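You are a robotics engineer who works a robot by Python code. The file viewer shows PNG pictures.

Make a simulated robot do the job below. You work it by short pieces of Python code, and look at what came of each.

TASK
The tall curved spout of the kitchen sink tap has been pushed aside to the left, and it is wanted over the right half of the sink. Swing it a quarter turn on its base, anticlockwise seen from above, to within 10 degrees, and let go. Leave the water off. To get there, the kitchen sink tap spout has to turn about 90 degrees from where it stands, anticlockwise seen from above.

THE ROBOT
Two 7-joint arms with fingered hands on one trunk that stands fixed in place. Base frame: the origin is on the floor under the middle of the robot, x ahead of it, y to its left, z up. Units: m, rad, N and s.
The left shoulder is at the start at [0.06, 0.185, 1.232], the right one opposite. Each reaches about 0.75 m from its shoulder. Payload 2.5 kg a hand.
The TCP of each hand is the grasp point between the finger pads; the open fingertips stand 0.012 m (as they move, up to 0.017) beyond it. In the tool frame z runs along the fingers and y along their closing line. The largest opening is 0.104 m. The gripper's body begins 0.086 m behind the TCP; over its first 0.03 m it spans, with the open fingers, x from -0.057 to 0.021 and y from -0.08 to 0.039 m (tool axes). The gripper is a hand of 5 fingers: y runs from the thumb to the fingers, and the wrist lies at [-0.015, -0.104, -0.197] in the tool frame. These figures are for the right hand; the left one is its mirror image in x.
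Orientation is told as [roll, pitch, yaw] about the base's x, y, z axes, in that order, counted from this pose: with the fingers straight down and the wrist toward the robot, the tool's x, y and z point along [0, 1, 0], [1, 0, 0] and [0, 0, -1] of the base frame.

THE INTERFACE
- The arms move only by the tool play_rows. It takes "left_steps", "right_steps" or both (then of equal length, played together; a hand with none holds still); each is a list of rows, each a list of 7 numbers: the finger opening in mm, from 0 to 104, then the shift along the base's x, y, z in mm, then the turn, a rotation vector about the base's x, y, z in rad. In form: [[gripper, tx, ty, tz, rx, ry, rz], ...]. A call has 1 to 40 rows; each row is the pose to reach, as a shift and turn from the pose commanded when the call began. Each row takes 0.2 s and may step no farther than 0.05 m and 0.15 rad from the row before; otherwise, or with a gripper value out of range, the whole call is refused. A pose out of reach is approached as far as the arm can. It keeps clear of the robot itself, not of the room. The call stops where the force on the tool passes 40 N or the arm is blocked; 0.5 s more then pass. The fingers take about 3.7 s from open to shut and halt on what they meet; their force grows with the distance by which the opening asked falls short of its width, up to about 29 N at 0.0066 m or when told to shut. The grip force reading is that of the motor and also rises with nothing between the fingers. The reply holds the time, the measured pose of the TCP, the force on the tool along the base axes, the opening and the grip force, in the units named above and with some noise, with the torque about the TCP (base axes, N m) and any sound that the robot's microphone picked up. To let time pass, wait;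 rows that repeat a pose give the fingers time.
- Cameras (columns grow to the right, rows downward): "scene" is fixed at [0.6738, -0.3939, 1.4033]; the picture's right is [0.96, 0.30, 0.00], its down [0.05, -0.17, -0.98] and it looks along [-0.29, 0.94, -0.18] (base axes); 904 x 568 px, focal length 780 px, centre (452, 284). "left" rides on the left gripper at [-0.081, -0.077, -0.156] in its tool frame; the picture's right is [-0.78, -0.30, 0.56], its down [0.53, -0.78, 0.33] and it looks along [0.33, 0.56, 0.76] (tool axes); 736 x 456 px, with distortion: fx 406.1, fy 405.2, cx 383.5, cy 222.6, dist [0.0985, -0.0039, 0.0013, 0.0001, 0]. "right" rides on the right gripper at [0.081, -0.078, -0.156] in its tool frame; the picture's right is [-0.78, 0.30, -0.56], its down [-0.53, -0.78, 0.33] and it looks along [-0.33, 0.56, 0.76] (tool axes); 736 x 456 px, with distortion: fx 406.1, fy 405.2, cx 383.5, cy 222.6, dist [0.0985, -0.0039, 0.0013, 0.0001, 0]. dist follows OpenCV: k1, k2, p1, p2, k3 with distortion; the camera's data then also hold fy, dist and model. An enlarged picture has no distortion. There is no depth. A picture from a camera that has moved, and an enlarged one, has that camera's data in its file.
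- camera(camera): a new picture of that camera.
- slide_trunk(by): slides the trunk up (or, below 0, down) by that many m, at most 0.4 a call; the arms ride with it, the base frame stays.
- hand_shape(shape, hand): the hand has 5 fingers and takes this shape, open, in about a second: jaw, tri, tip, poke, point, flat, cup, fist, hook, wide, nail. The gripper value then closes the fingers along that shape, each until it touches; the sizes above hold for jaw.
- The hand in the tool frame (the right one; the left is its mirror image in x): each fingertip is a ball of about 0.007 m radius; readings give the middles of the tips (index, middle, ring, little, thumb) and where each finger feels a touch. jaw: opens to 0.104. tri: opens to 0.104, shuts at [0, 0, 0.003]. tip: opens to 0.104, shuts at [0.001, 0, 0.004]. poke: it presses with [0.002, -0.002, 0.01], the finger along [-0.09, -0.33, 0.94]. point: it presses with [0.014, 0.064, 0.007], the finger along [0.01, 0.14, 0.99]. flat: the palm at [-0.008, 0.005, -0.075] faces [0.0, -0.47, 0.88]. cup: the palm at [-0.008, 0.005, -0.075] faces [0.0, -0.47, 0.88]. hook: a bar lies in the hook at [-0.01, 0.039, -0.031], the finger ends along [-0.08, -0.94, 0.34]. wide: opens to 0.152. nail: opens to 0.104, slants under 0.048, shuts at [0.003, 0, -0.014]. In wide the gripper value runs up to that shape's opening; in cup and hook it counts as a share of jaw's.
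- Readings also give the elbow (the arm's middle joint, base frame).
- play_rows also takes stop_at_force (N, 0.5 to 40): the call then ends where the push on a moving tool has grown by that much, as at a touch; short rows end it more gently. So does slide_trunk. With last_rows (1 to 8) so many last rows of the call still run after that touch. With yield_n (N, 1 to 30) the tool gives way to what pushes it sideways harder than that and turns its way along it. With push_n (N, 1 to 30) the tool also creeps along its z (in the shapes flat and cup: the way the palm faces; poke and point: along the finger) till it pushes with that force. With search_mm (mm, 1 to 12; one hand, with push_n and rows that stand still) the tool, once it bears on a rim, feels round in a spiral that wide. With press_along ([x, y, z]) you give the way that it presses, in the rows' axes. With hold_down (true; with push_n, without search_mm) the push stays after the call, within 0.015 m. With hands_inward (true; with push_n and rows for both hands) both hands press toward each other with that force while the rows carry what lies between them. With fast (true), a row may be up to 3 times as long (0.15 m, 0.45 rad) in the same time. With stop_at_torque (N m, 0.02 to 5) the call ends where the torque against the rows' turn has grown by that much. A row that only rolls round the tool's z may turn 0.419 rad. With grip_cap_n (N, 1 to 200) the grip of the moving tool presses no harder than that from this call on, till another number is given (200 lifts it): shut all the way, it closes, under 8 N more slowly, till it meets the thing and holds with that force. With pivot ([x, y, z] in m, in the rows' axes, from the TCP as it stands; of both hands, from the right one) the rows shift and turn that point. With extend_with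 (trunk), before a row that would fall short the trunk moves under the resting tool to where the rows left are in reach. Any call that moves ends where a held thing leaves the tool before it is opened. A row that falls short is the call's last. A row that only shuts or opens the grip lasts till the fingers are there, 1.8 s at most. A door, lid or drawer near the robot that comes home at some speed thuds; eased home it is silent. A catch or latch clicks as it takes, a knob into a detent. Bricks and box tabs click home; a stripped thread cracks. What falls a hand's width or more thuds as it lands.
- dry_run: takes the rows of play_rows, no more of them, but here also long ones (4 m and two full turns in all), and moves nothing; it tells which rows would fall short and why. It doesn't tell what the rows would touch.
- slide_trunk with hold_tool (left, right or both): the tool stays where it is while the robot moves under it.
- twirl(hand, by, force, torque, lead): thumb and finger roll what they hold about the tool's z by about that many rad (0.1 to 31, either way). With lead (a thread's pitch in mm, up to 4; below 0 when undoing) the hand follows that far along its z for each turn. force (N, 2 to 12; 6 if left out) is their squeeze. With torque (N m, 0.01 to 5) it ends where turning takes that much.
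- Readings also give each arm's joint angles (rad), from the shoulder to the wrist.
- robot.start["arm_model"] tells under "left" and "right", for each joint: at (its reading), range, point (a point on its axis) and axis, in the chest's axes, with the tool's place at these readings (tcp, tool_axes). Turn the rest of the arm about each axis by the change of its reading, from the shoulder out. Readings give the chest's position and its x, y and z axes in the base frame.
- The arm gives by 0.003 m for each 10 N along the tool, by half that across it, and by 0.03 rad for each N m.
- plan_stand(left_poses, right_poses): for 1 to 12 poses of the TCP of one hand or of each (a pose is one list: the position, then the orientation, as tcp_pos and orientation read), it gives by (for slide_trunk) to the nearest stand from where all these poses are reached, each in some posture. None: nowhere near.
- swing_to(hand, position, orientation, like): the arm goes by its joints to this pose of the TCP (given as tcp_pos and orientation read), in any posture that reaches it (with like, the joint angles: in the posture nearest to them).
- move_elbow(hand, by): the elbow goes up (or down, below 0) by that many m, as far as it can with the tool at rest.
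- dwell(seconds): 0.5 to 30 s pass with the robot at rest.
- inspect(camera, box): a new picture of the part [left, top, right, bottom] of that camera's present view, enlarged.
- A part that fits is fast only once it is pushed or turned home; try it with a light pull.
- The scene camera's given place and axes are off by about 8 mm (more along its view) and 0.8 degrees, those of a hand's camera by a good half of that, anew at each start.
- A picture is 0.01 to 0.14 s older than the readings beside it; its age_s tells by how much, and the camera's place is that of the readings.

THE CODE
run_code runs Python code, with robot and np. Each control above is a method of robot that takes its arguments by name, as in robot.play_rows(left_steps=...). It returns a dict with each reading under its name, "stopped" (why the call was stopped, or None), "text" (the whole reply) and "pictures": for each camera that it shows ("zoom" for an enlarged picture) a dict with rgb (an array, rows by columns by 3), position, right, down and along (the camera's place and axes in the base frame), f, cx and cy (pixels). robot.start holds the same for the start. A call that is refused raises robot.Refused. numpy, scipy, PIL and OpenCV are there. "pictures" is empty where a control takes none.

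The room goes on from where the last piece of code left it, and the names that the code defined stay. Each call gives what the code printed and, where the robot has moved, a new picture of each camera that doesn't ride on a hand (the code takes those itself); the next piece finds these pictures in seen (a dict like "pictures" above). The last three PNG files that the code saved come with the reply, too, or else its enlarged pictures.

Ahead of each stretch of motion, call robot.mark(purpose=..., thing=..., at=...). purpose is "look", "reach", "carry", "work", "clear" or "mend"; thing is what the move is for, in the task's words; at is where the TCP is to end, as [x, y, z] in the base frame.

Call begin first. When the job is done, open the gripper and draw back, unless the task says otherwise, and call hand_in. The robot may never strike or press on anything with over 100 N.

Request:
begin()

```text
The code runs in /workdir/runs/start0.
t: 0.0
left_tcp_pos: [0.3731, 0.3893, 1.2746]
left_orientation: [0.0, 0.0, 0.0]
left_wrist_force: [0.1, -0.2, -0.4]
left_moment: [0.01, 0.01, -0.02]
left_width: 0.1037
left_grasp_force: 0.1
left_shape: jaw
left_fingertips: [[-0.0058, 0.0581, 0.0026], [0.0114, 0.059, 0.0043], [0.0288, 0.06, -0.0008], [0.0423, 0.0567, -0.0184], [0.0003, -0.0585, 0.0015]]
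left_joint angles: [0.185, 1.876, 0.466, 1.662, 1.841, -1.531, 0.223]
left_elbow: [0.0596, 0.4406, 1.323]
right_tcp_pos: [0.3828, 0.0114, 1.2722]
right_orientation: [-0.001, 0.001, 0.0]
right_wrist_force: [0.5, -0.1, 0.0]
right_moment: [0.01, 0.03, -0.01]
right_width: 0.1036
right_grasp_force: 0.1
right_shape: jaw
right_fingertips: [[0.0058, 0.0576, 0.0027], [-0.0114, 0.0598, 0.0044], [-0.0275, 0.0586, -0.0005], [-0.0431, 0.0571, -0.0188], [-0.0009, -0.059, 0.0027]]
right_joint angles: [2.393, 0.335, -1.555, 1.754, -1.395, 1.613, -1.716]
right_elbow: [0.2391, -0.2519, 1.4247]
trunk travel left (down, up): [-0.787, 0.063]
chest position: [0.0019, 0.0026, 1.232]
chest axes: [[1.0, -0.0002, -0.0027], [0.0002, 1.0, -0.0019], [0.0027, 0.0019, 1.0]]
at 0 s; pictures: scene
```

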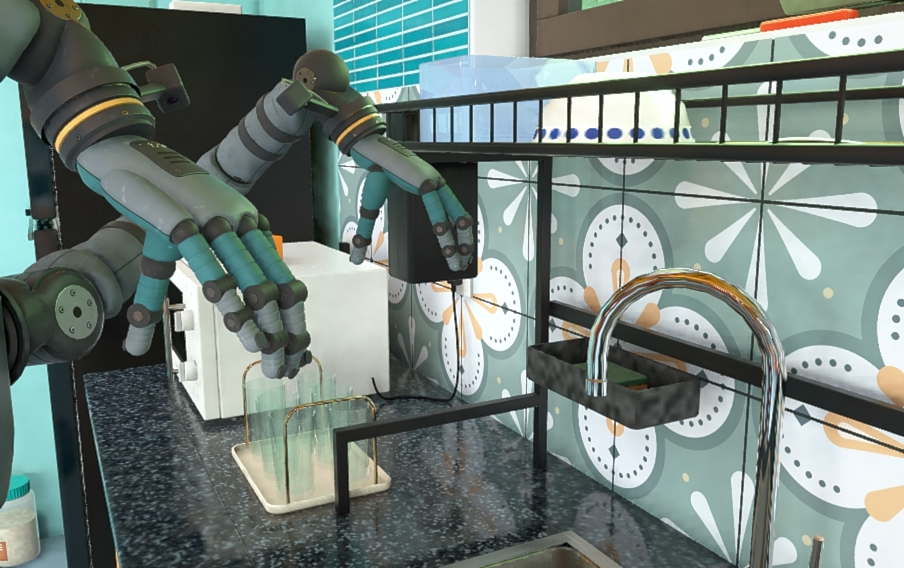

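```python
from PIL import Image
import json
print({k:v for k,v in robot.start.items() if k not in('pictures','text')})
P={}
for c in ['scene','left','right']:
    r=robot.camera(camera=c)
    p=r['pictures'][c]; P[c]=p
    print(c,{k:v for k,v in p.items() if k!='rgb'})
    Image.fromarray(p['rgb']).save(f'{c}0.png')
```

```text
{'stopped': None, 't': 0.0, 'left_tcp_pos': [0.3731, 0.3893, 1.2746], 'left_orientation': [0.0, 0.0, 0.0], 'left_wrist_force': [0.1, -0.2, -0.4], 'left_moment': [0.01, 0.01, -0.02], 'left_width': 0.1037, 'left_grasp_force': 0.1, 'left_shape': 'jaw', 'left_fingertips': [[-0.0058, 0.0581, 0.0026], [0.0114, 0.059, 0.0043], [0.0288, 0.06, -0.0008], [0.0423, 0.0567, -0.0184], [0.0003, -0.0585, 0.0015]], 'left_joint angles': [0.185, 1.876, 0.466, 1.662, 1.841, -1.531, 0.223], 'left_elbow': [0.0596, 0.4406, 1.323], 'right_tcp_pos': [0.3828, 0.0114, 1.2722], 'right_orientation': [-0.001, 0.001, 0.0], 'right_wrist_force': [0.5, -0.1, 0.0], 'right_moment': [0.01, 0.03, -0.01], 'right_width': 0.1036, 'right_grasp_force': 0.1, 'right_shape': 'jaw', 'right_fingertips': [[0.0058, 0.0576, 0.0027], [-0.0114, 0.0598, 0.0044], [-0.0275, 0.0586, -0.0005], [-0.0431, 0.0571, -0.0188], [-0.0009, -0.059, 0.0027]], 'right_joint angles': [2.393, 0.335, -1.555, 1.754, -1.395, 1.613, -1.716], 'right_elbow': [0.2391, -0.2519, 1.4247], 'trunk travel left (down, up)': [-0.787, 0.063], 'chest position': [0.0019, 0.0026, 1.232], 'chest axes': [[1.0, -0.0002, -0.0027], [0.0002, 1.0, -0.0019], [0.0027, 0.0019, 1.0]], 'arm_model': {'left': {'at': [0.18483, 1.8771, 0.46565, 1.6619, 1.84097, -1.53013, 0.22375], 'range': [[-1.15192, 2.96706], [-0.40143, 2.56563], [-2.56563, 2.56563], [0.03491, 2.51327], [-2.86234, 2.86234], [-2.00713, 2.00713], [-3.00197, 3.00197]], 'point': [[0.0567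, 0.1225, 0.0003], [0.0567, 0.1827, 0.0005], [0.0522, 0.2598, 0.0246], [0.0575, 0.4372, 0.0927], [0.1231, 0.4378, 0.1452], [0.2618, 0.3992, 0.2418], [0.2951, 0.3993, 0.198]], 'axis': [[0.0, -1.0, -0.0019], [0.9825, -0.0004, 0.1864], [0.0562, -0.9529, -0.298], [0.6, 0.2708, -0.7528], [-0.7999, 0.2227, -0.5574], [-0.1762, -0.9748, -0.1366], [-0.6058, -0.0021, 0.7957]], 'slides': [False, False, False, False, False, False, False], 'tcp': [0.3672, 0.3846, 0.045], 'tool_axes': [[-0.0005, 1.0, 0.0022], [1.0, 0.0004, 0.0049], [0.0049, 0.0022, -1.0]]}, 'right': {'at': [2.39302, 0.33458, -1.55474, 1.75475, -1.39469, 1.61199, -1.71548], 'range': [[-1.15192, 2.96706], [-0.40143, 2.56563], [-2.56563, 2.56563], [0.03491, 2.51327], [-2.86234, 2.86234], [-2.00713, 2.00713], [-3.00197, 3.00197]], 'point': [[0.0567, -0.1271, -0.0001], [0.0567, -0.1873, -0.0002], [0.1086, -0.214, 0.0559], [0.234, -0.2575, 0.192], [0.2547, -0.1799, 0.2166], [0.2704, -0.0085, 0.2378], [0.3036, -0.0084, 0.1941]], 'axis': [[0.0, -1.0, -0.0019], [0.7345, 0.0013, -0.6786], [0.641, -0.3296, 0.6931], [-0.738, -0.0165, 0.6746], [0.0901, 0.9883, 0.1227], [-0.7877, 0.1462, -0.5985], [0.6052, 0.002, -0.7961]], 'slides': [False, False, False, False, False, False, False], 'tcp': [0.3756, 0.007, 0.0411], 'tool_axes': [[0.0003, 1.0, 0.0027], [1.0, -0.0003, 0.0043], [0.0043, 0.0027, -1.0]]}}}
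scene {'position': array([ 0.6738, -0.3939,  1.4033]), 'right': array([0.9552, 0.2961, 0.    ]), 'down': array([ 0.054 , -0.1741, -0.9833]), 'along': array([-0.2912,  0.9392, -0.1823]), 'f': 780.3, 'cx': 452.0, 'cy': 284.0, 'age_s': 0.047}
left {'position': array([0.2958, 0.3099, 1.4292]), 'right': array([-0.2976, -0.7767, -0.5552]), 'down': array([-0.7766,  0.5352, -0.3324]), 'along': array([ 0.5553,  0.3322, -0.7624]), 'f': 406.1, 'cx': 383.5, 'cy': 222.6, 'fy': 405.2, 'dist': array([ 0.0985, -0.0039,  0.0013,  0.0001,  0.    ]), 'model': 'radial', 'age_s': 0.035}
right {'position': array([0.3041, 0.0935, 1.427 ]), 'right': array([ 0.2975, -0.7758,  0.5564]), 'down': array([-0.7778, -0.5349, -0.3299]), 'along': array([ 0.5537, -0.3346, -0.7626]), 'f': 406.1, 'cx': 383.5, 'cy': 222.6, 'fy': 405.2, 'dist': array([ 0.0985, -0.0039,  0.0013,  0.0001,  0.    ]), 'model': 'radial', 'age_s': 0.034}
at 0 s; pictures: scene0.png, left0.png, right0.png
```

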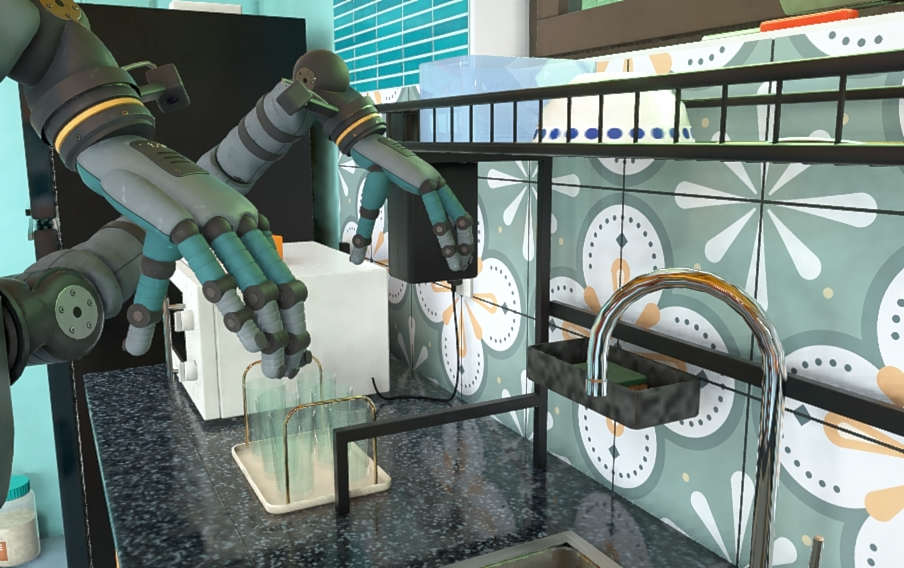

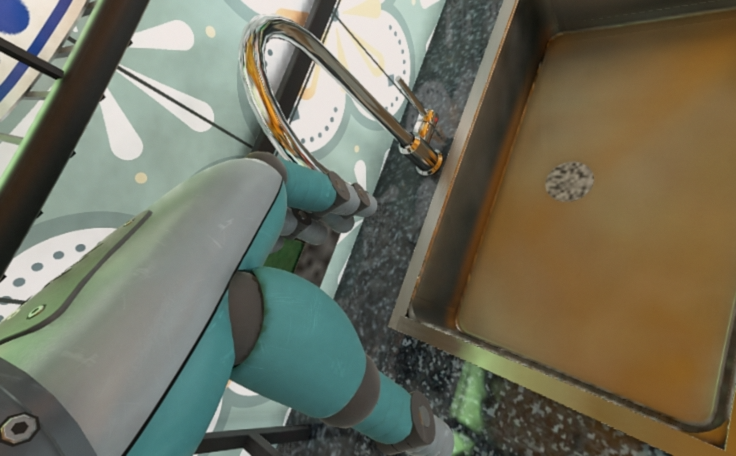

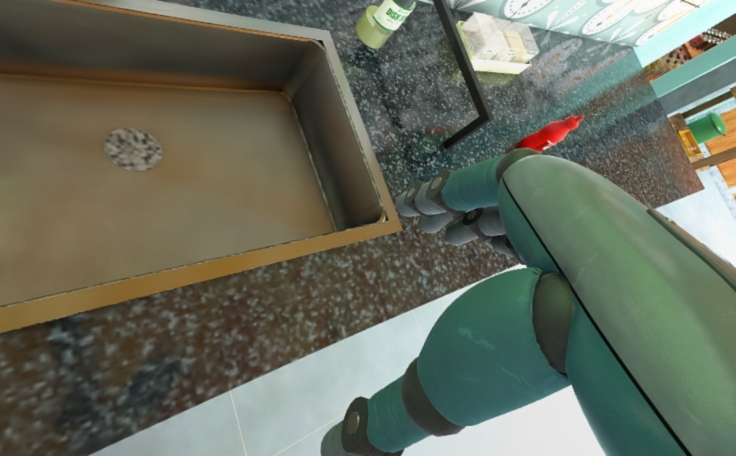

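```python
Z={}
def zoom(c,box,name):
    r=robot.inspect(camera=c,box=box)
    p=r['pictures']['zoom']; Z[name]=p
    print(name,p['rgb'].shape,{k:v for k,v in p.items() if k!='rgb'})
    Image.fromarray(p['rgb']).save(name+'.png')
    return p
zoom('scene',[520,240,904,568],'s1')
zoom('left',[210,0,500,220],'l1')
zoom('left',[370,60,490,190],'l2')
```

```text
s1 (568, 904, 3) {'position': array([ 0.6738, -0.3939,  1.4033]), 'right': array([0.9552, 0.2961, 0.    ]), 'down': array([ 0.054 , -0.1741, -0.9833]), 'along': array([-0.2912,  0.9392, -0.1823]), 'f': 1351.2, 'cx': 121.3, 'cy': 76.2, 'age_s': 0.047}
l1 (454, 736, 3) {'position': array([0.2958, 0.3099, 1.4292]), 'right': array([-0.2976, -0.7767, -0.5552]), 'down': array([-0.7766,  0.5352, -0.3324]), 'along': array([ 0.5553,  0.3322, -0.7624]), 'f': 859.4, 'cx': 426.1, 'cy': 459.9, 'age_s': 0.035}
l2 (454, 736, 3) {'position': array([0.2958, 0.3099, 1.4292]), 'right': array([-0.2976, -0.7767, -0.5552]), 'down': array([-0.7766,  0.5352, -0.3324]), 'along': array([ 0.5553,  0.3322, -0.7624]), 'f': 1438.5, 'cx': 204.4, 'cy': 569.3, 'age_s': 0.035}
at 0 s; pictures: s1.png, l1.png, l2.png
```

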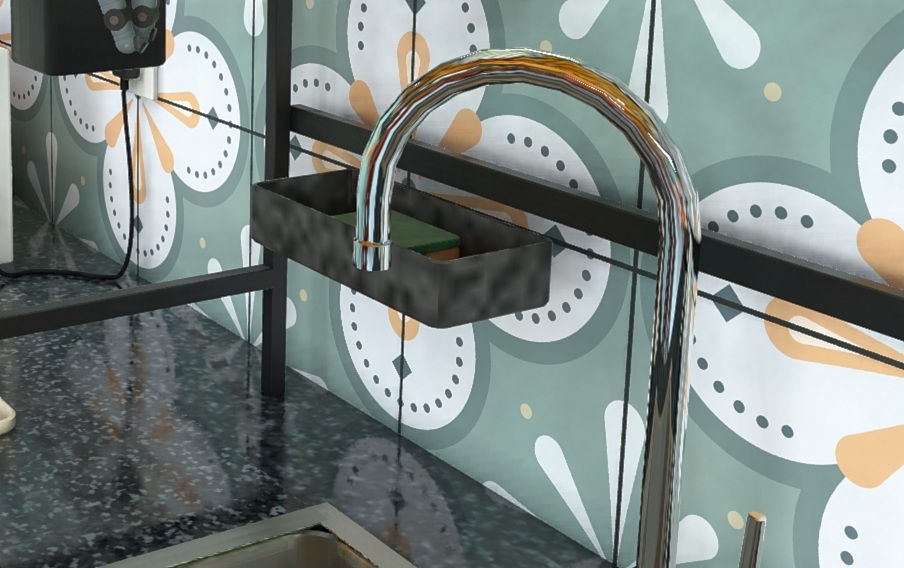

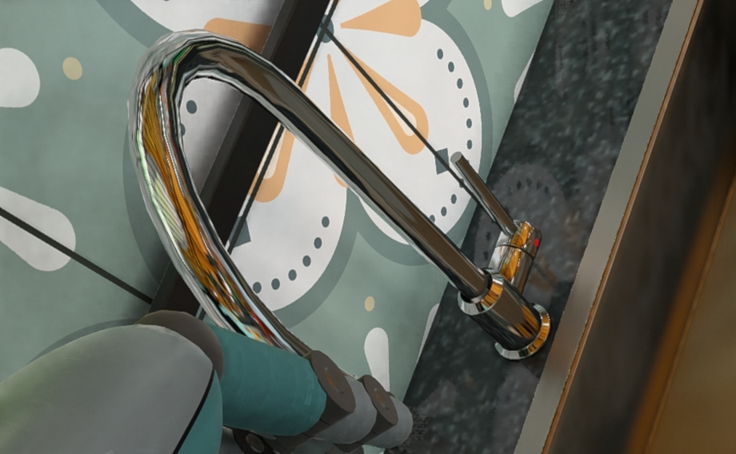

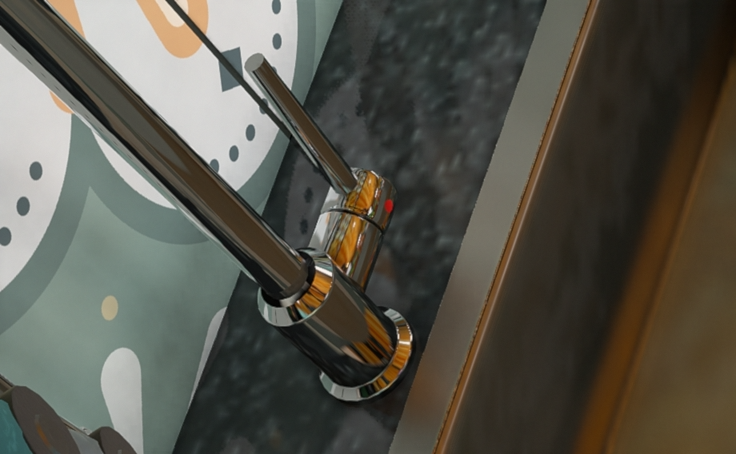

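```python
import cv2
from scipy.optimize import least_squares
def ray(p,u,v):
    if 'dist' in p and p.get('dist') is not None:
        K=np.array([[p['f'],0,p['cx']],[0,p['fy'],p['cy']],[0,0,1]])
        x,y=cv2.undistortPoints(np.array([[[u,v]]],float),K,np.array(p['dist']))[0,0]
    else:
        x=(u-p['cx'])/p['f'];y=(v-p['cy'])/p['f']
    d=p['along']+x*p['right']+y*p['down']
    return np.array(p['position']),d/np.linalg.norm(d)
def proj(p,X):
    X=np.atleast_2d(X)-p['position']
    c=np.stack([X@p['right'],X@p['down'],X@p['along']],1)
    if 'dist' in p and p.get('dist') is not None:
        K=np.array([[p['f'],0,p['cx']],[0,p['fy'],p['cy']],[0,0,1]])
        return cv2.projectPoints(c,np.zeros(3),np.zeros(3),K,np.array(p['dist']))[0][:,0]
    return np.stack([p['cx']+p['f']*c[:,0]/c[:,2],p['cy']+p['f']*c[:,1]/c[:,2]],1)
def tri(rs):
    A=np.zeros((3,3));b=np.zeros(3)
    for o,d in rs:
        M=np.eye(3)-np.outer(d,d);A+=M;b+=M@o
    X=np.linalg.solve(A,b)
    return X,[float(np.linalg.norm(np.cross(X-o,d))) for o,d in rs]
def onz(r,z):
    o,d=r;return o+d*(z-o[2])/d[2]
print('lever tip',tri([ray(Z['s1'],756,517),ray(Z['l2'],256,62)]))
print('sink corner',tri([ray(Z['s1'],328,503),ray(P['left'],389,325)]))
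print('drain',tri([ray(P['right'],133,148),ray(P['left'],570,181)]))
```

```text
lever tip (array([0.80540673, 0.38240495, 1.01850164]), [0.002743035700063524, 0.0027430357000634785])
sink corner (array([0.5329978 , 0.61170752, 0.86800525]), [0.0028215888693822644, 0.0028215888693820415])
drain (array([0.67941633, 0.25501132, 0.67550798]), [0.0010898223696340983, 0.0010898223696340719])
at 0 s; pictures: none, as the robot has not moved
```

```python
for z in (0.86,0.87,0.88):
    print(z)
    for n,c,uv in [('BL','left',(389,325)),('back mid','left',(505,0)),('FL?','left',(730,455)),('BR','right',(329,31)),('FR','right',(402,230)),('front','right',(0,332)),('back','right',(160,0))]:
        print(' ',n,onz(ray(P[c],*uv),z).round(3))
    print('  base',onz(ray(Z['l2'],366,355),z).round(3))
zoom('scene',[570,255,800,410],'s2')
zoom('scene',[680,400,904,568],'s3')
zoom('scene',[360,30,904,260],'s4')
```

```text
0.86
  BL [0.534 0.614 0.86 ]
  back mid [0.969 0.175 0.86 ]
  FL? [0.26  0.312 0.86 ]
  BR [1.031 0.106 0.86 ]
  FR [ 0.726 -0.196  0.86 ]
  front [0.347 0.183 0.86 ]
  back [0.822 0.32  0.86 ]
  base [0.764 0.431 0.86 ]
0.87
  BL [0.529 0.609 0.87 ]
  back mid [0.957 0.177 0.87 ]
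  FL? [0.26  0.312 0.87 ]
  BR [1.018 0.106 0.87 ]
  FR [ 0.719 -0.191  0.87 ]
  front [0.346 0.182 0.87 ]
  back [0.813 0.316 0.87 ]
  base [0.756 0.429 0.87 ]
0.88
  BL [0.525 0.603 0.88 ]
  back mid [0.945 0.18  0.88 ]
  FL? [0.261 0.312 0.88 ]
  BR [1.005 0.106 0.88 ]
  FR [ 0.711 -0.186  0.88 ]
  front [0.345 0.18  0.88 ]
  back [0.804 0.312 0.88 ]
  base [0.747 0.427 0.88 ]
s2 (568, 904, 3) {'position': array([ 0.6738, -0.3939,  1.4033]), 'right': array([0.9552, 0.2961, 0.    ]), 'down': array([ 0.054 , -0.1741, -0.9833]), 'along': array([-0.2912,  0.9392, -0.1823]), 'f': 2859.4, 'cx': -401.8, 'cy': 106.3, 'age_s': 0.047}
s3 (568, 904, 3) {'position': array([ 0.6738, -0.3939,  1.4033]), 'right': array([0.9552, 0.2961, 0.    ]), 'down': array([ 0.054 , -0.1741, -0.9833]), 'along': array([-0.2912,  0.9392, -0.1823]), 'f': 2638.1, 'cx': -624.2, 'cy': -392.2, 'age_s': 0.047}
s4 (568, 904, 3) {'position': array([ 0.6738, -0.3939,  1.4033]), 'right': array([0.9552, 0.2961, 0.    ]), 'down': array([ 0.054 , -0.1741, -0.9833]), 'along': array([-0.2912,  0.9392, -0.1823]), 'f': 1296.6, 'cx': 152.9, 'cy': 471.9, 'age_s': 0.047}
at 0 s; pictures: s2.png, s3.png, s4.png
```

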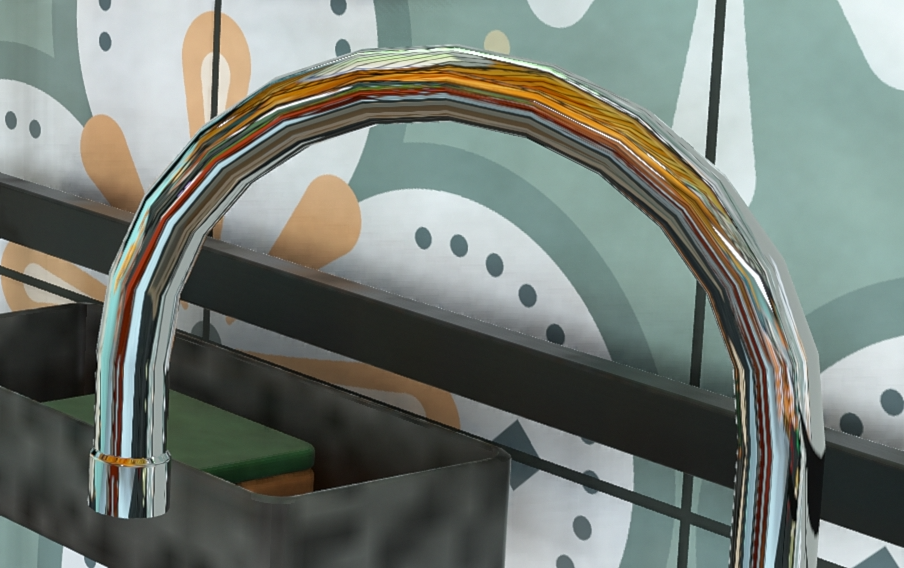

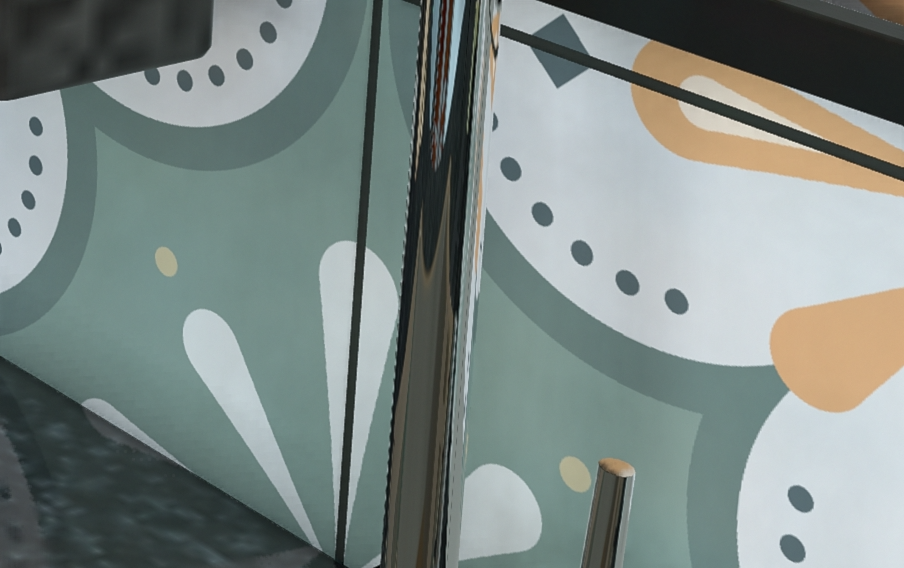

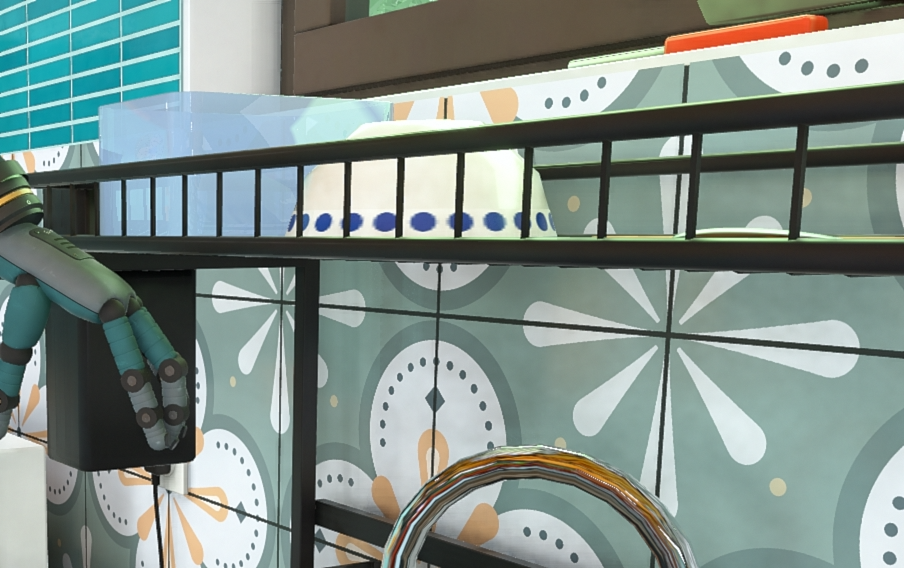

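```python
def spout(q,n=200):
    bx,by,phi,R,zc,zt=q
    e=np.array([np.cos(phi),np.sin(phi),0]);b=np.array([bx,by,0]);k=np.array([0,0,1.])
    pts=[b+k*z for z in np.linspace(0.87,zc,n)]
    pts+=[b+e*(R-R*np.cos(a))+k*(zc+R*np.sin(a)) for a in np.linspace(0,np.pi,n)]
    pts+=[b+e*2*R+k*z for z in np.linspace(zc,zt,n//4)]
    return np.array(pts)
def dcurve(C,pt):
    a=C[:-1];b=C[1:];ab=b-a;L=(ab**2).sum(1)+1e-12
    t=np.clip(((pt-a)*ab).sum(1)/L,0,1);d=pt-(a+t[:,None]*ab)
    n=np.linalg.norm(d,axis=1);i=n.argmin()
    return n[i]*np.sign(ab[i,0]*d[i,1]-ab[i,1]*d[i,0]+1e-12)
obs={'s2':[(131,440),(134,360),(147,285),(184,205),(240,146),(305,108),(370,87),(440,84),(510,98),(580,124),(640,160),(700,215),(750,290),(778,370),(777,450),(773,560)],
's3':[(461,10),(448,200),(434,400),(421,560)],
'l1':[(472,285),(400,211),(330,141),(260,77),(200,52),(165,76),(155,130),(170,200),(205,270),(250,325)],
'l2':[(283,280),(150,145),(20,12),(366,355)]}
def res(q):
    S=spout(q);r=[]
    for n,pts in obs.items():
        C=proj(Z[n],S)
        r+=[dcurve(C,np.array(p,float))/Z[n]['f']*700 for p in pts]
    r+=list((proj(Z['s2'],S[-1])[0]-np.array([129,508]))/Z['s2']['f']*700)
    return r
f=least_squares(res,[0.756,0.429,np.pi,0.09,1.2,1.13]);q0=f.x
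print(q0,np.degrees(q0[2]),np.round(f.fun,1))
def overlay(p,S,name,extra=None):
    im=np.ascontiguousarray(p['rgb']).copy()
    for u,v in proj(p,S)[::4]:
        if abs(u)<5000 and abs(v)<5000: cv2.circle(im,(int(u),int(v)),1,(255,0,0),-1)
    Image.fromarray(im).save(name)
overlay(Z['s2'],spout(q0),'o1.png');overlay(Z['l1'],spout(q0),'o2.png')
zoom('left',[0,0,300,300],'l3')
```

```text
[0.76087566 0.42816231 2.91625204 0.09385964 1.1630153  1.11773756] 167.08893412987345 [-0.9 -0.9 -0.5  0.8  1.6  2.1  2.9  2.6  1.7  1.6  1.6  1.5  1.4  1.2
 -0.8  0.3  0.3  0.8  1.3  1.2 -3.1 -0.1  1.7  1.6  0.2 -5.8 -3.2 -0.
  1.4  0.2 -3.7 -1.   2.  -4.2 -1.  -0. ]
l3 (454, 736, 3) {'position': array([0.2958, 0.3099, 1.4292]), 'right': array([-0.2976, -0.7767, -0.5552]), 'down': array([-0.7766,  0.5352, -0.3324]), 'along': array([ 0.5553,  0.3322, -0.7624]), 'f': 628.4, 'cx': 570.2, 'cy': 335.3, 'age_s': 0.035}
at 0 s; pictures: o1.png, o2.png, l3.png
```

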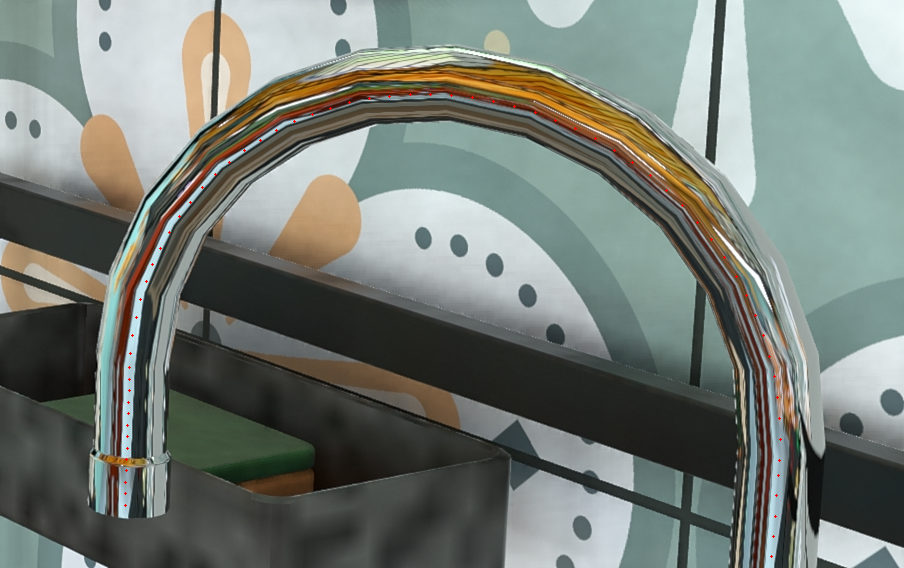

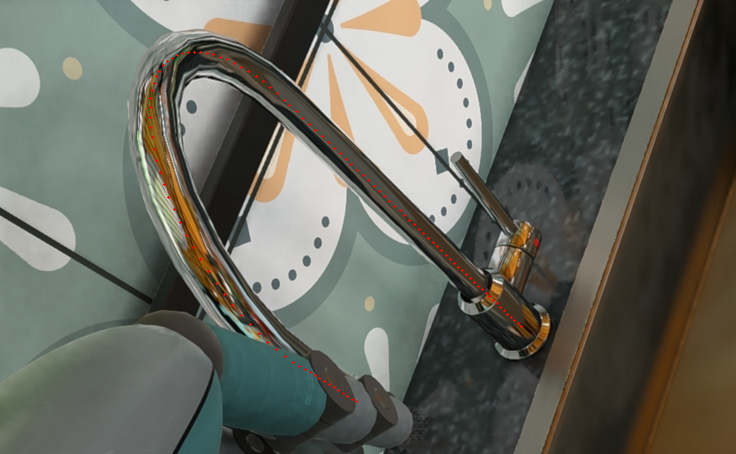

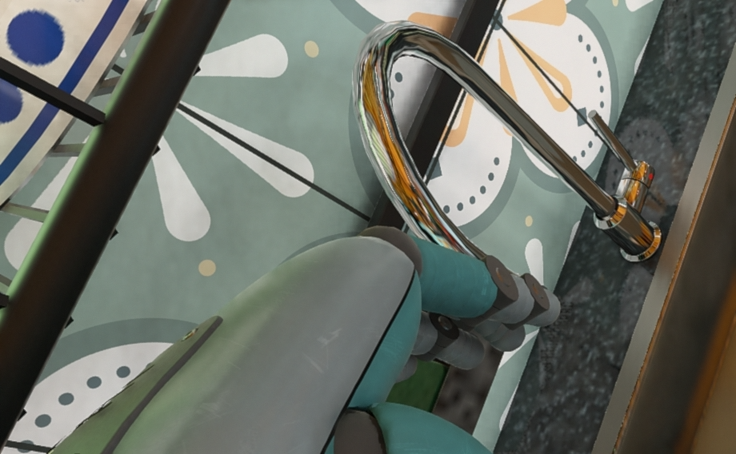

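```python
from scipy.spatial.transform import Rotation as Rot
def adj(p,c):
    Rm=Rot.from_rotvec(c[3:6]).as_matrix();o=dict(p)
    o['position']=p['position']+c[:3]
    for k in('right','down','along'):o[k]=Rm@p[k]
    return o
obs['l1']=[(472,283),(400,211),(330,141),(260,78),(200,53),(168,72),(155,130),(170,200),(205,270),(250,325)]
obs['l2']=[(283,280),(150,146),(20,14)]
def res2(x):
    q=x[:6];cs=x[6:12];cl=x[12:18];lev=x[18:21];cor=x[21:24]
    S=spout(q);r=[]
    for n,pts in obs.items():
        p=adj(Z[n],cs if n[0]=='s' else cl);C=proj(p,S)
        r+=[dcurve(C,np.array(pt,float))/p['f']*700 for pt in pts]
    for p,X,uv in [(adj(Z['s2'],cs),S[-1],(129,508)),(adj(Z['s3'],cs),lev,(617,468)),(adj(Z['l2'],cl),lev,(255,62)),(adj(Z['s1'],cs),cor,(328,503)),(adj(P['left'],cl),cor,(389,325)),(adj(Z['l2'],cl),[q[0],q[1],cor[2]+0.002],(366,355))]:
        r+=list((proj(p,np.array(X))[0]-np.array(uv))/p['f']*700)
    r+=list(cs[:3]/0.006)+list(cs[3:]/0.009)+list(cl[:3]/0.0035)+list(cl[3:]/0.005)
    return r
f=least_squares(res2,np.r_[q0,np.zeros(12),0.805,0.382,1.018,0.533,0.612,0.868],x_scale=0.01);x=f.x
cov=np.linalg.inv(f.jac.T@f.jac)
print(x.round(4),np.degrees(x[2]),np.round(f.fun,1),np.sqrt(np.diag(cov)).round(4))
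q1=x[:6];cs=x[6:12];cl=x[12:18]
print('tip',spout(q1)[-1])
# counter frame
tdir=np.array([0.697,-0.717,0]);ndir=np.array([-0.717,-0.697,0]);B=np.array([q1[0],q1[1],0])
def cf(X):return np.array([(X-B)@tdir,(X-B)@ndir,X[2]]).round(3)
sc=adj(P['scene'],cs);lc=adj(P['left'],cl)
zc=x[23]-0.002
print('front foot',cf(onz(ray(sc,342,514),zc)),'back foot',cf(onz(ray(sc,540,468),zc)),'wall',cf(onz(ray(sc,640,507),zc)))
print('right foot',cf(onz(ray(P['right'],446,146),zc)))
def plane(p,a,b):
    o,d1=ray(p,*a);_,d2=ray(p,*b);n=np.cross(d1,d2);return n/np.linalg.norm(n),o
def hit(r,pl):
    o,d=r;n,o2=pl;return o+d*((o2-o)@n)/(d@n)
pl=plane(sc,(500,149),(900,154))
for uv in [(122,0),(70,110),(0,245)]:
    X=hit(ray(lc,*uv),pl);print('rail',X.round(3),cf(X))
for uv in [(528,347),(635,391),(700,380),(635,428)]:
    print('caddy',[cf(hit(ray(sc,*uv),(ndir,B+ndir*s))) for s in(-0.04,0.0,0.05,0.08)])
```

```text
[ 7.5830e-01  4.2310e-01  2.8992e+00  9.3500e-02  1.1622e+00  1.1139e+00
  9.0000e-04  5.0000e-04  2.0000e-04 -5.8000e-03  5.5000e-03  2.2000e-03
 -3.0000e-04 -2.0000e-04 -1.0000e-04 -1.0100e-02 -3.7000e-03 -1.2000e-03
  8.0400e-01  3.7690e-01  1.0186e+00  5.3170e-01  6.0290e-01  8.6780e-01] 166.11147075875283 [ 0.2 -0.  -0.3  0.   0.1  0.2  0.7  0.3 -0.6 -0.6 -0.4 -0.1  0.2  0.5
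 -0.9  0.1  0.1  0.3  0.5  0.1 -0.4  0.4  1.1  0.1  1.1 -1.4 -0.   1.3
  0.9 -1.6 -2.1 -0.9  0.6  0.2  0.   0.2 -0.2  0.2  0.1 -0.2  0.4 -0.2
 -0.  -0.2 -0.   0.2  0.1  0.  -0.6  0.6  0.2 -0.1 -0.  -0.  -2.  -0.7
 -0.2] [0.0056 0.0047 0.0072 0.0009 0.0047 0.0053 0.0052 0.0058 0.0043 0.0058
 0.0038 0.0057 0.0033 0.0035 0.0032 0.0024 0.0042 0.0047 0.0058 0.0046
 0.0061 0.0045 0.0062 0.0082]
tip [0.57691139 0.46791565 1.1138854 ]
front foot [-0.484  0.3    0.866] back foot [-0.485 -0.041  0.866] wall [-0.301 -0.096  0.866]
right foot [0.624 0.292 0.866]
rail [0.469 0.389 1.391] [-0.177  0.231  1.391]
rail [0.434 0.416 1.391] [-0.221  0.237  1.391]
rail [0.396 0.444 1.39 ] [-0.267  0.245  1.39 ]
caddy [array([-0.524, -0.04 ,  1.063]), array([-0.461,  0.   ,  1.083]), array([-0.383,  0.05 ,  1.108]), array([-0.335,  0.08 ,  1.124])]
caddy [array([-0.257, -0.04 ,  1.066]), array([-0.21 ,  0.   ,  1.086]), array([-0.151,  0.05 ,  1.111]), array([-0.116,  0.08 ,  1.127])]
caddy [array([-0.141, -0.04 ,  1.114]), array([-0.101, -0.   ,  1.131]), array([-0.051,  0.05 ,  1.153]), array([-0.021,  0.08 ,  1.166])]
caddy [array([-0.254, -0.04 ,  1.015]), array([-0.207, -0.   ,  1.038]), array([-0.149,  0.05 ,  1.067]), array([-0.114,  0.08 ,  1.084])]
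at 0 s; pictures: none, as the robot has not moved
```

```python
zoom('scene',[280,40,560,300],'s5')
zoom('scene',[510,290,720,440],'s6')
zoom('left',[230,150,400,310],'l4')
for uv in [(385,107),(388,145),(390,270),(408,283),(477,277),(340,432)]:
    print(uv,cf(hit(ray(sc,*uv),(tdir,B+tdir*-0.485))))
pl=plane(sc,(500,97),(900,59))
for s in (0.2,0.24,0.28,0.3):
    print(s,[cf(hit(ray(sc,*uv),(ndir,B+ndir*s))) for uv in [(385,107),(500,97),(900,59),(500,149),(900,154)]])
    print('   L',[cf(hit(ray(lc,*uv),(ndir,B+ndir*s))) for uv in [(122,0),(70,110),(0,245)]])
```

```text
s5 (568, 904, 3) {'position': array([ 0.6738, -0.3939,  1.4033]), 'right': array([0.9552, 0.2961, 0.    ]), 'down': array([ 0.054 , -0.1741, -0.9833]), 'along': array([-0.2912,  0.9392, -0.1823]), 'f': 1704.6, 'cx': 521.9, 'cy': 533.0, 'age_s': 0.047}
s6 (568, 904, 3) {'position': array([ 0.6738, -0.3939,  1.4033]), 'right': array([0.9552, 0.2961, 0.    ]), 'down': array([ 0.054 , -0.1741, -0.9833]), 'along': array([-0.2912,  0.9392, -0.1823]), 'f': 2954.7, 'cx': -165.2, 'cy': -22.7, 'age_s': 0.047}
l4 (454, 736, 3) {'position': array([0.2958, 0.3099, 1.4292]), 'right': array([-0.2976, -0.7767, -0.5552]), 'down': array([-0.7766,  0.5352, -0.3324]), 'along': array([ 0.5553,  0.3322, -0.7624]), 'f': 1155.6, 'cx': 559.9, 'cy': 206.5, 'age_s': 0.035}
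(385, 107) [-0.485  0.219  1.443]
(388, 145) [-0.485  0.216  1.392]
(390, 270) [-0.485  0.217  1.218]
(408, 283) [-0.485  0.189  1.197]
(477, 277) [-0.485  0.077  1.196]
(340, 432) [-0.485  0.299  0.991]
0.2 [array([-0.531,  0.2  ,  1.445]), array([-0.208,  0.2  ,  1.444]), array([0.236, 0.2  , 1.444]), array([-0.207,  0.2  ,  1.39 ]), array([0.242, 0.2  , 1.392])]
   L [array([-0.166,  0.2  ,  1.384]), array([-0.217,  0.2  ,  1.382]), array([-0.274,  0.2  ,  1.38 ])]
0.24 [array([-0.433,  0.24 ,  1.441]), array([-0.139,  0.24 ,  1.44 ]), array([0.263, 0.24 , 1.441]), array([-0.139,  0.24 ,  1.391]), array([0.268, 0.24 , 1.393])]
   L [array([-0.181,  0.24 ,  1.392]), array([-0.222,  0.24 ,  1.391]), array([-0.268,  0.24 ,  1.389])]
0.28 [array([-0.334,  0.28 ,  1.437]), array([-0.071,  0.28 ,  1.436]), array([0.29 , 0.28 , 1.437]), array([-0.07 ,  0.28 ,  1.392]), array([0.295, 0.28 , 1.394])]
   L [array([-0.195,  0.28 ,  1.401]), array([-0.226,  0.28 ,  1.4  ]), array([-0.262,  0.28 ,  1.399])]
0.3 [array([-0.285,  0.3  ,  1.435]), array([-0.036,  0.3  ,  1.435]), array([0.304, 0.3  , 1.435]), array([-0.036,  0.3  ,  1.393]), array([0.308, 0.3  , 1.395])]
   L [array([-0.202,  0.3  ,  1.405]), array([-0.229,  0.3  ,  1.404]), array([-0.259,  0.3  ,  1.403])]
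at 0 s; pictures: s5.png, s6.png, l4.png
```

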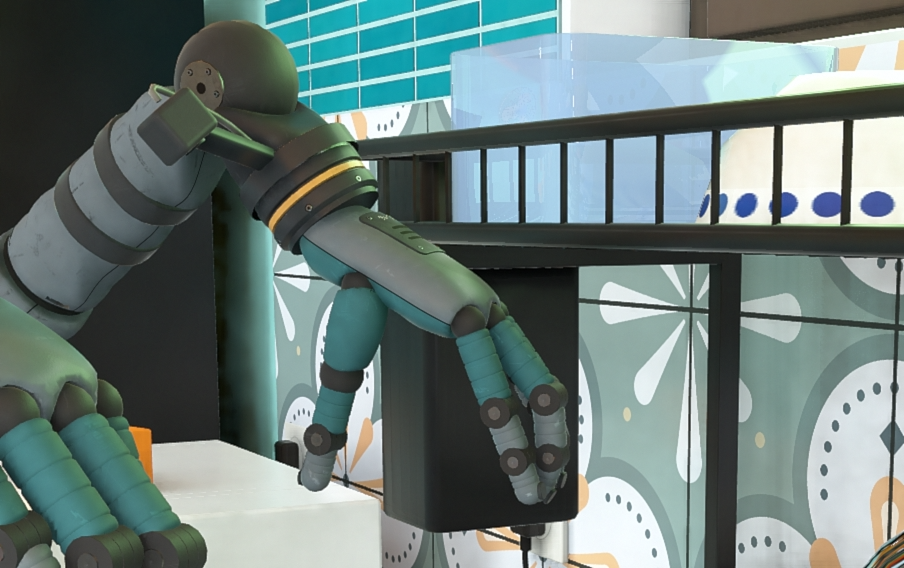

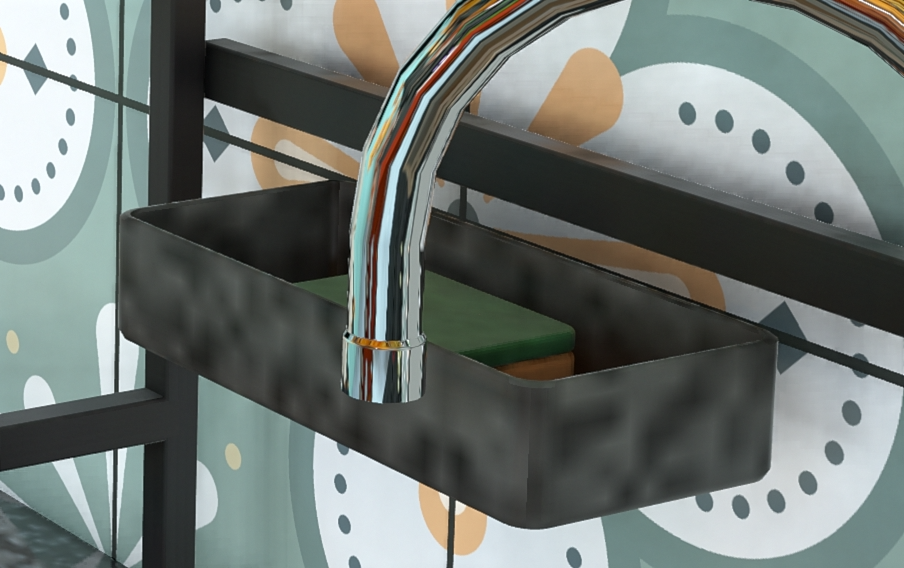

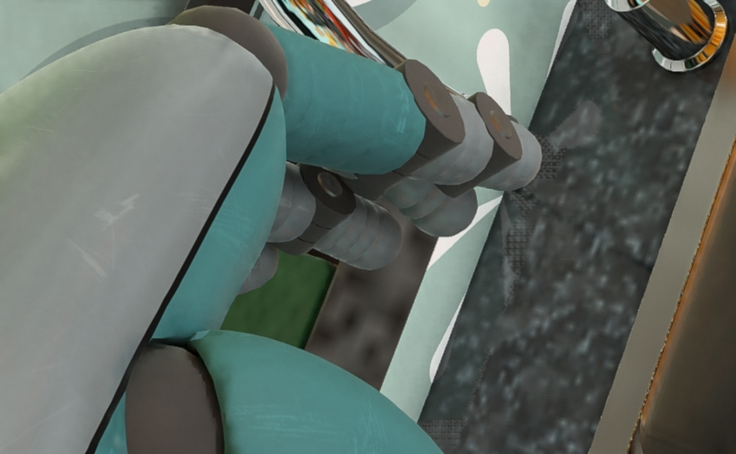

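```python
from scipy.spatial.transform import Slerp
R0=np.array([[0,1,0],[1,0,0],[0,0,-1.]]).T
def Rof(o):return Rot.from_euler('xyz',o).as_matrix()@R0
def oof(R):return Rot.from_matrix(R@R0.T).as_euler('xyz')
def Rtool(h,pitch,up=True):
    h=np.radians(h);p=np.radians(pitch)
    z=np.array([np.cos(h)*np.cos(p),np.sin(h)*np.cos(p),-np.sin(p)])
    y=np.array([-np.sin(h),np.cos(h),0])*(1 if up else -1)
    return np.stack([np.cross(y,z),y,z],1)
def tipat(q,dphi,z):
    a=q[2]+np.radians(dphi);return np.array([q[0]+2*q[3]*np.cos(a),q[1]+2*q[3]*np.sin(a),z])
def rows(poses,p0,Rc):
    return [[float(g),*map(float,(p-p0)*1000),*map(float,Rot.from_matrix(R@Rc.T).as_rotvec())] for g,p,R in poses]
pS=np.array(robot.start['left_tcp_pos']);RS=R0.copy()
W=np.array([0.015,-0.104,-0.197]);CAM=np.array([-0.081,-0.077,-0.156]);SH=np.array([0.06,0.185,1.232])
for up,h0,h1,pit in [(True,-45,10,12),(True,-50,15,12),(True,-40,5,12),(False,10,66,10)]:
    Rg=Rtool(h0,pit,up);pg=tipat(q1,0,1.175);pre=pg-0.07*Rg[:,2]
    sl=Slerp([0,1],Rot.from_matrix([RS,Rg]))
    ps=[(70,pS+(pre-pS)*s,sl(s).as_matrix()) for s in np.linspace(0,1,16)[1:]]+[(70,pg,Rg)]
    ps+=[(70,tipat(q1,90*s,1.175),Rtool(h0+(h1-h0)*s,pit,up)) for s in np.linspace(0,1,13)[1:]]
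    print(up,h0,h1,'rot',np.linalg.norm(Rot.from_matrix(Rg@RS.T).as_rotvec()),[round(float(np.linalg.norm(p+R@W-SH)),3) for g,p,R in ps[15::3]],(ps[-1][1]+ps[-1][2]@W).round(3))
    print(robot.dry_run(left_steps=rows(ps,pS,RS))['text'])
```

```text
True -45 10 rot 1.5397742320087864 [0.464, 0.369, 0.337, 0.387, 0.486] [0.539 0.105 1.201]
every row is in reach
left fingertips at the last pose, as now bent (base frame): [[0.707, 0.298, 1.18], [0.704, 0.299, 1.163], [0.697, 0.299, 1.147], [0.676, 0.292, 1.137], [0.725, 0.183, 1.174]]
True -50 15 rot 1.5041341002406525 [0.482, 0.375, 0.337, 0.391, 0.501] [0.551 0.09  1.201]
left hand would fall short: row 14, 15, 16, 17, 21, 22, 23, 24, 25, 26, 27, 28 (row 14: joint 1, 5 at its end (1 is at the shoulder); short by 0.006 m and 0.035 rad; another posture of the arm reaches the last pose; with extend_with the robot looks for a place from which the rows are in reach)
left fingertips at the last pose, as now bent (base frame): [[0.702, 0.298, 1.18], [0.699, 0.298, 1.163], [0.692, 0.297, 1.147], [0.672, 0.288, 1.137], [0.73, 0.184, 1.174]]
True -40 5 rot 1.5786252271335948 [0.446, 0.363, 0.337, 0.383, 0.473] [0.527 0.121 1.201]
every row is in reach
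left fingertips at the last pose, as now bent (base frame): [[0.712, 0.299, 1.18], [0.709, 0.299, 1.163], [0.702, 0.3, 1.147], [0.68, 0.295, 1.137], [0.72, 0.182, 1.174]]
False 10 66 rot 1.8873306948308255 [0.469, 0.374, 0.34, 0.388, 0.487] [0.541 0.109 1.224]
every row is in reach
left fingertips at the last pose, as now bent (base frame): [[0.767, 0.219, 1.168], [0.769, 0.222, 1.185], [0.77, 0.221, 1.202], [0.76, 0.207, 1.221], [0.66, 0.266, 1.174]]
at 0 s; pictures: scene
```

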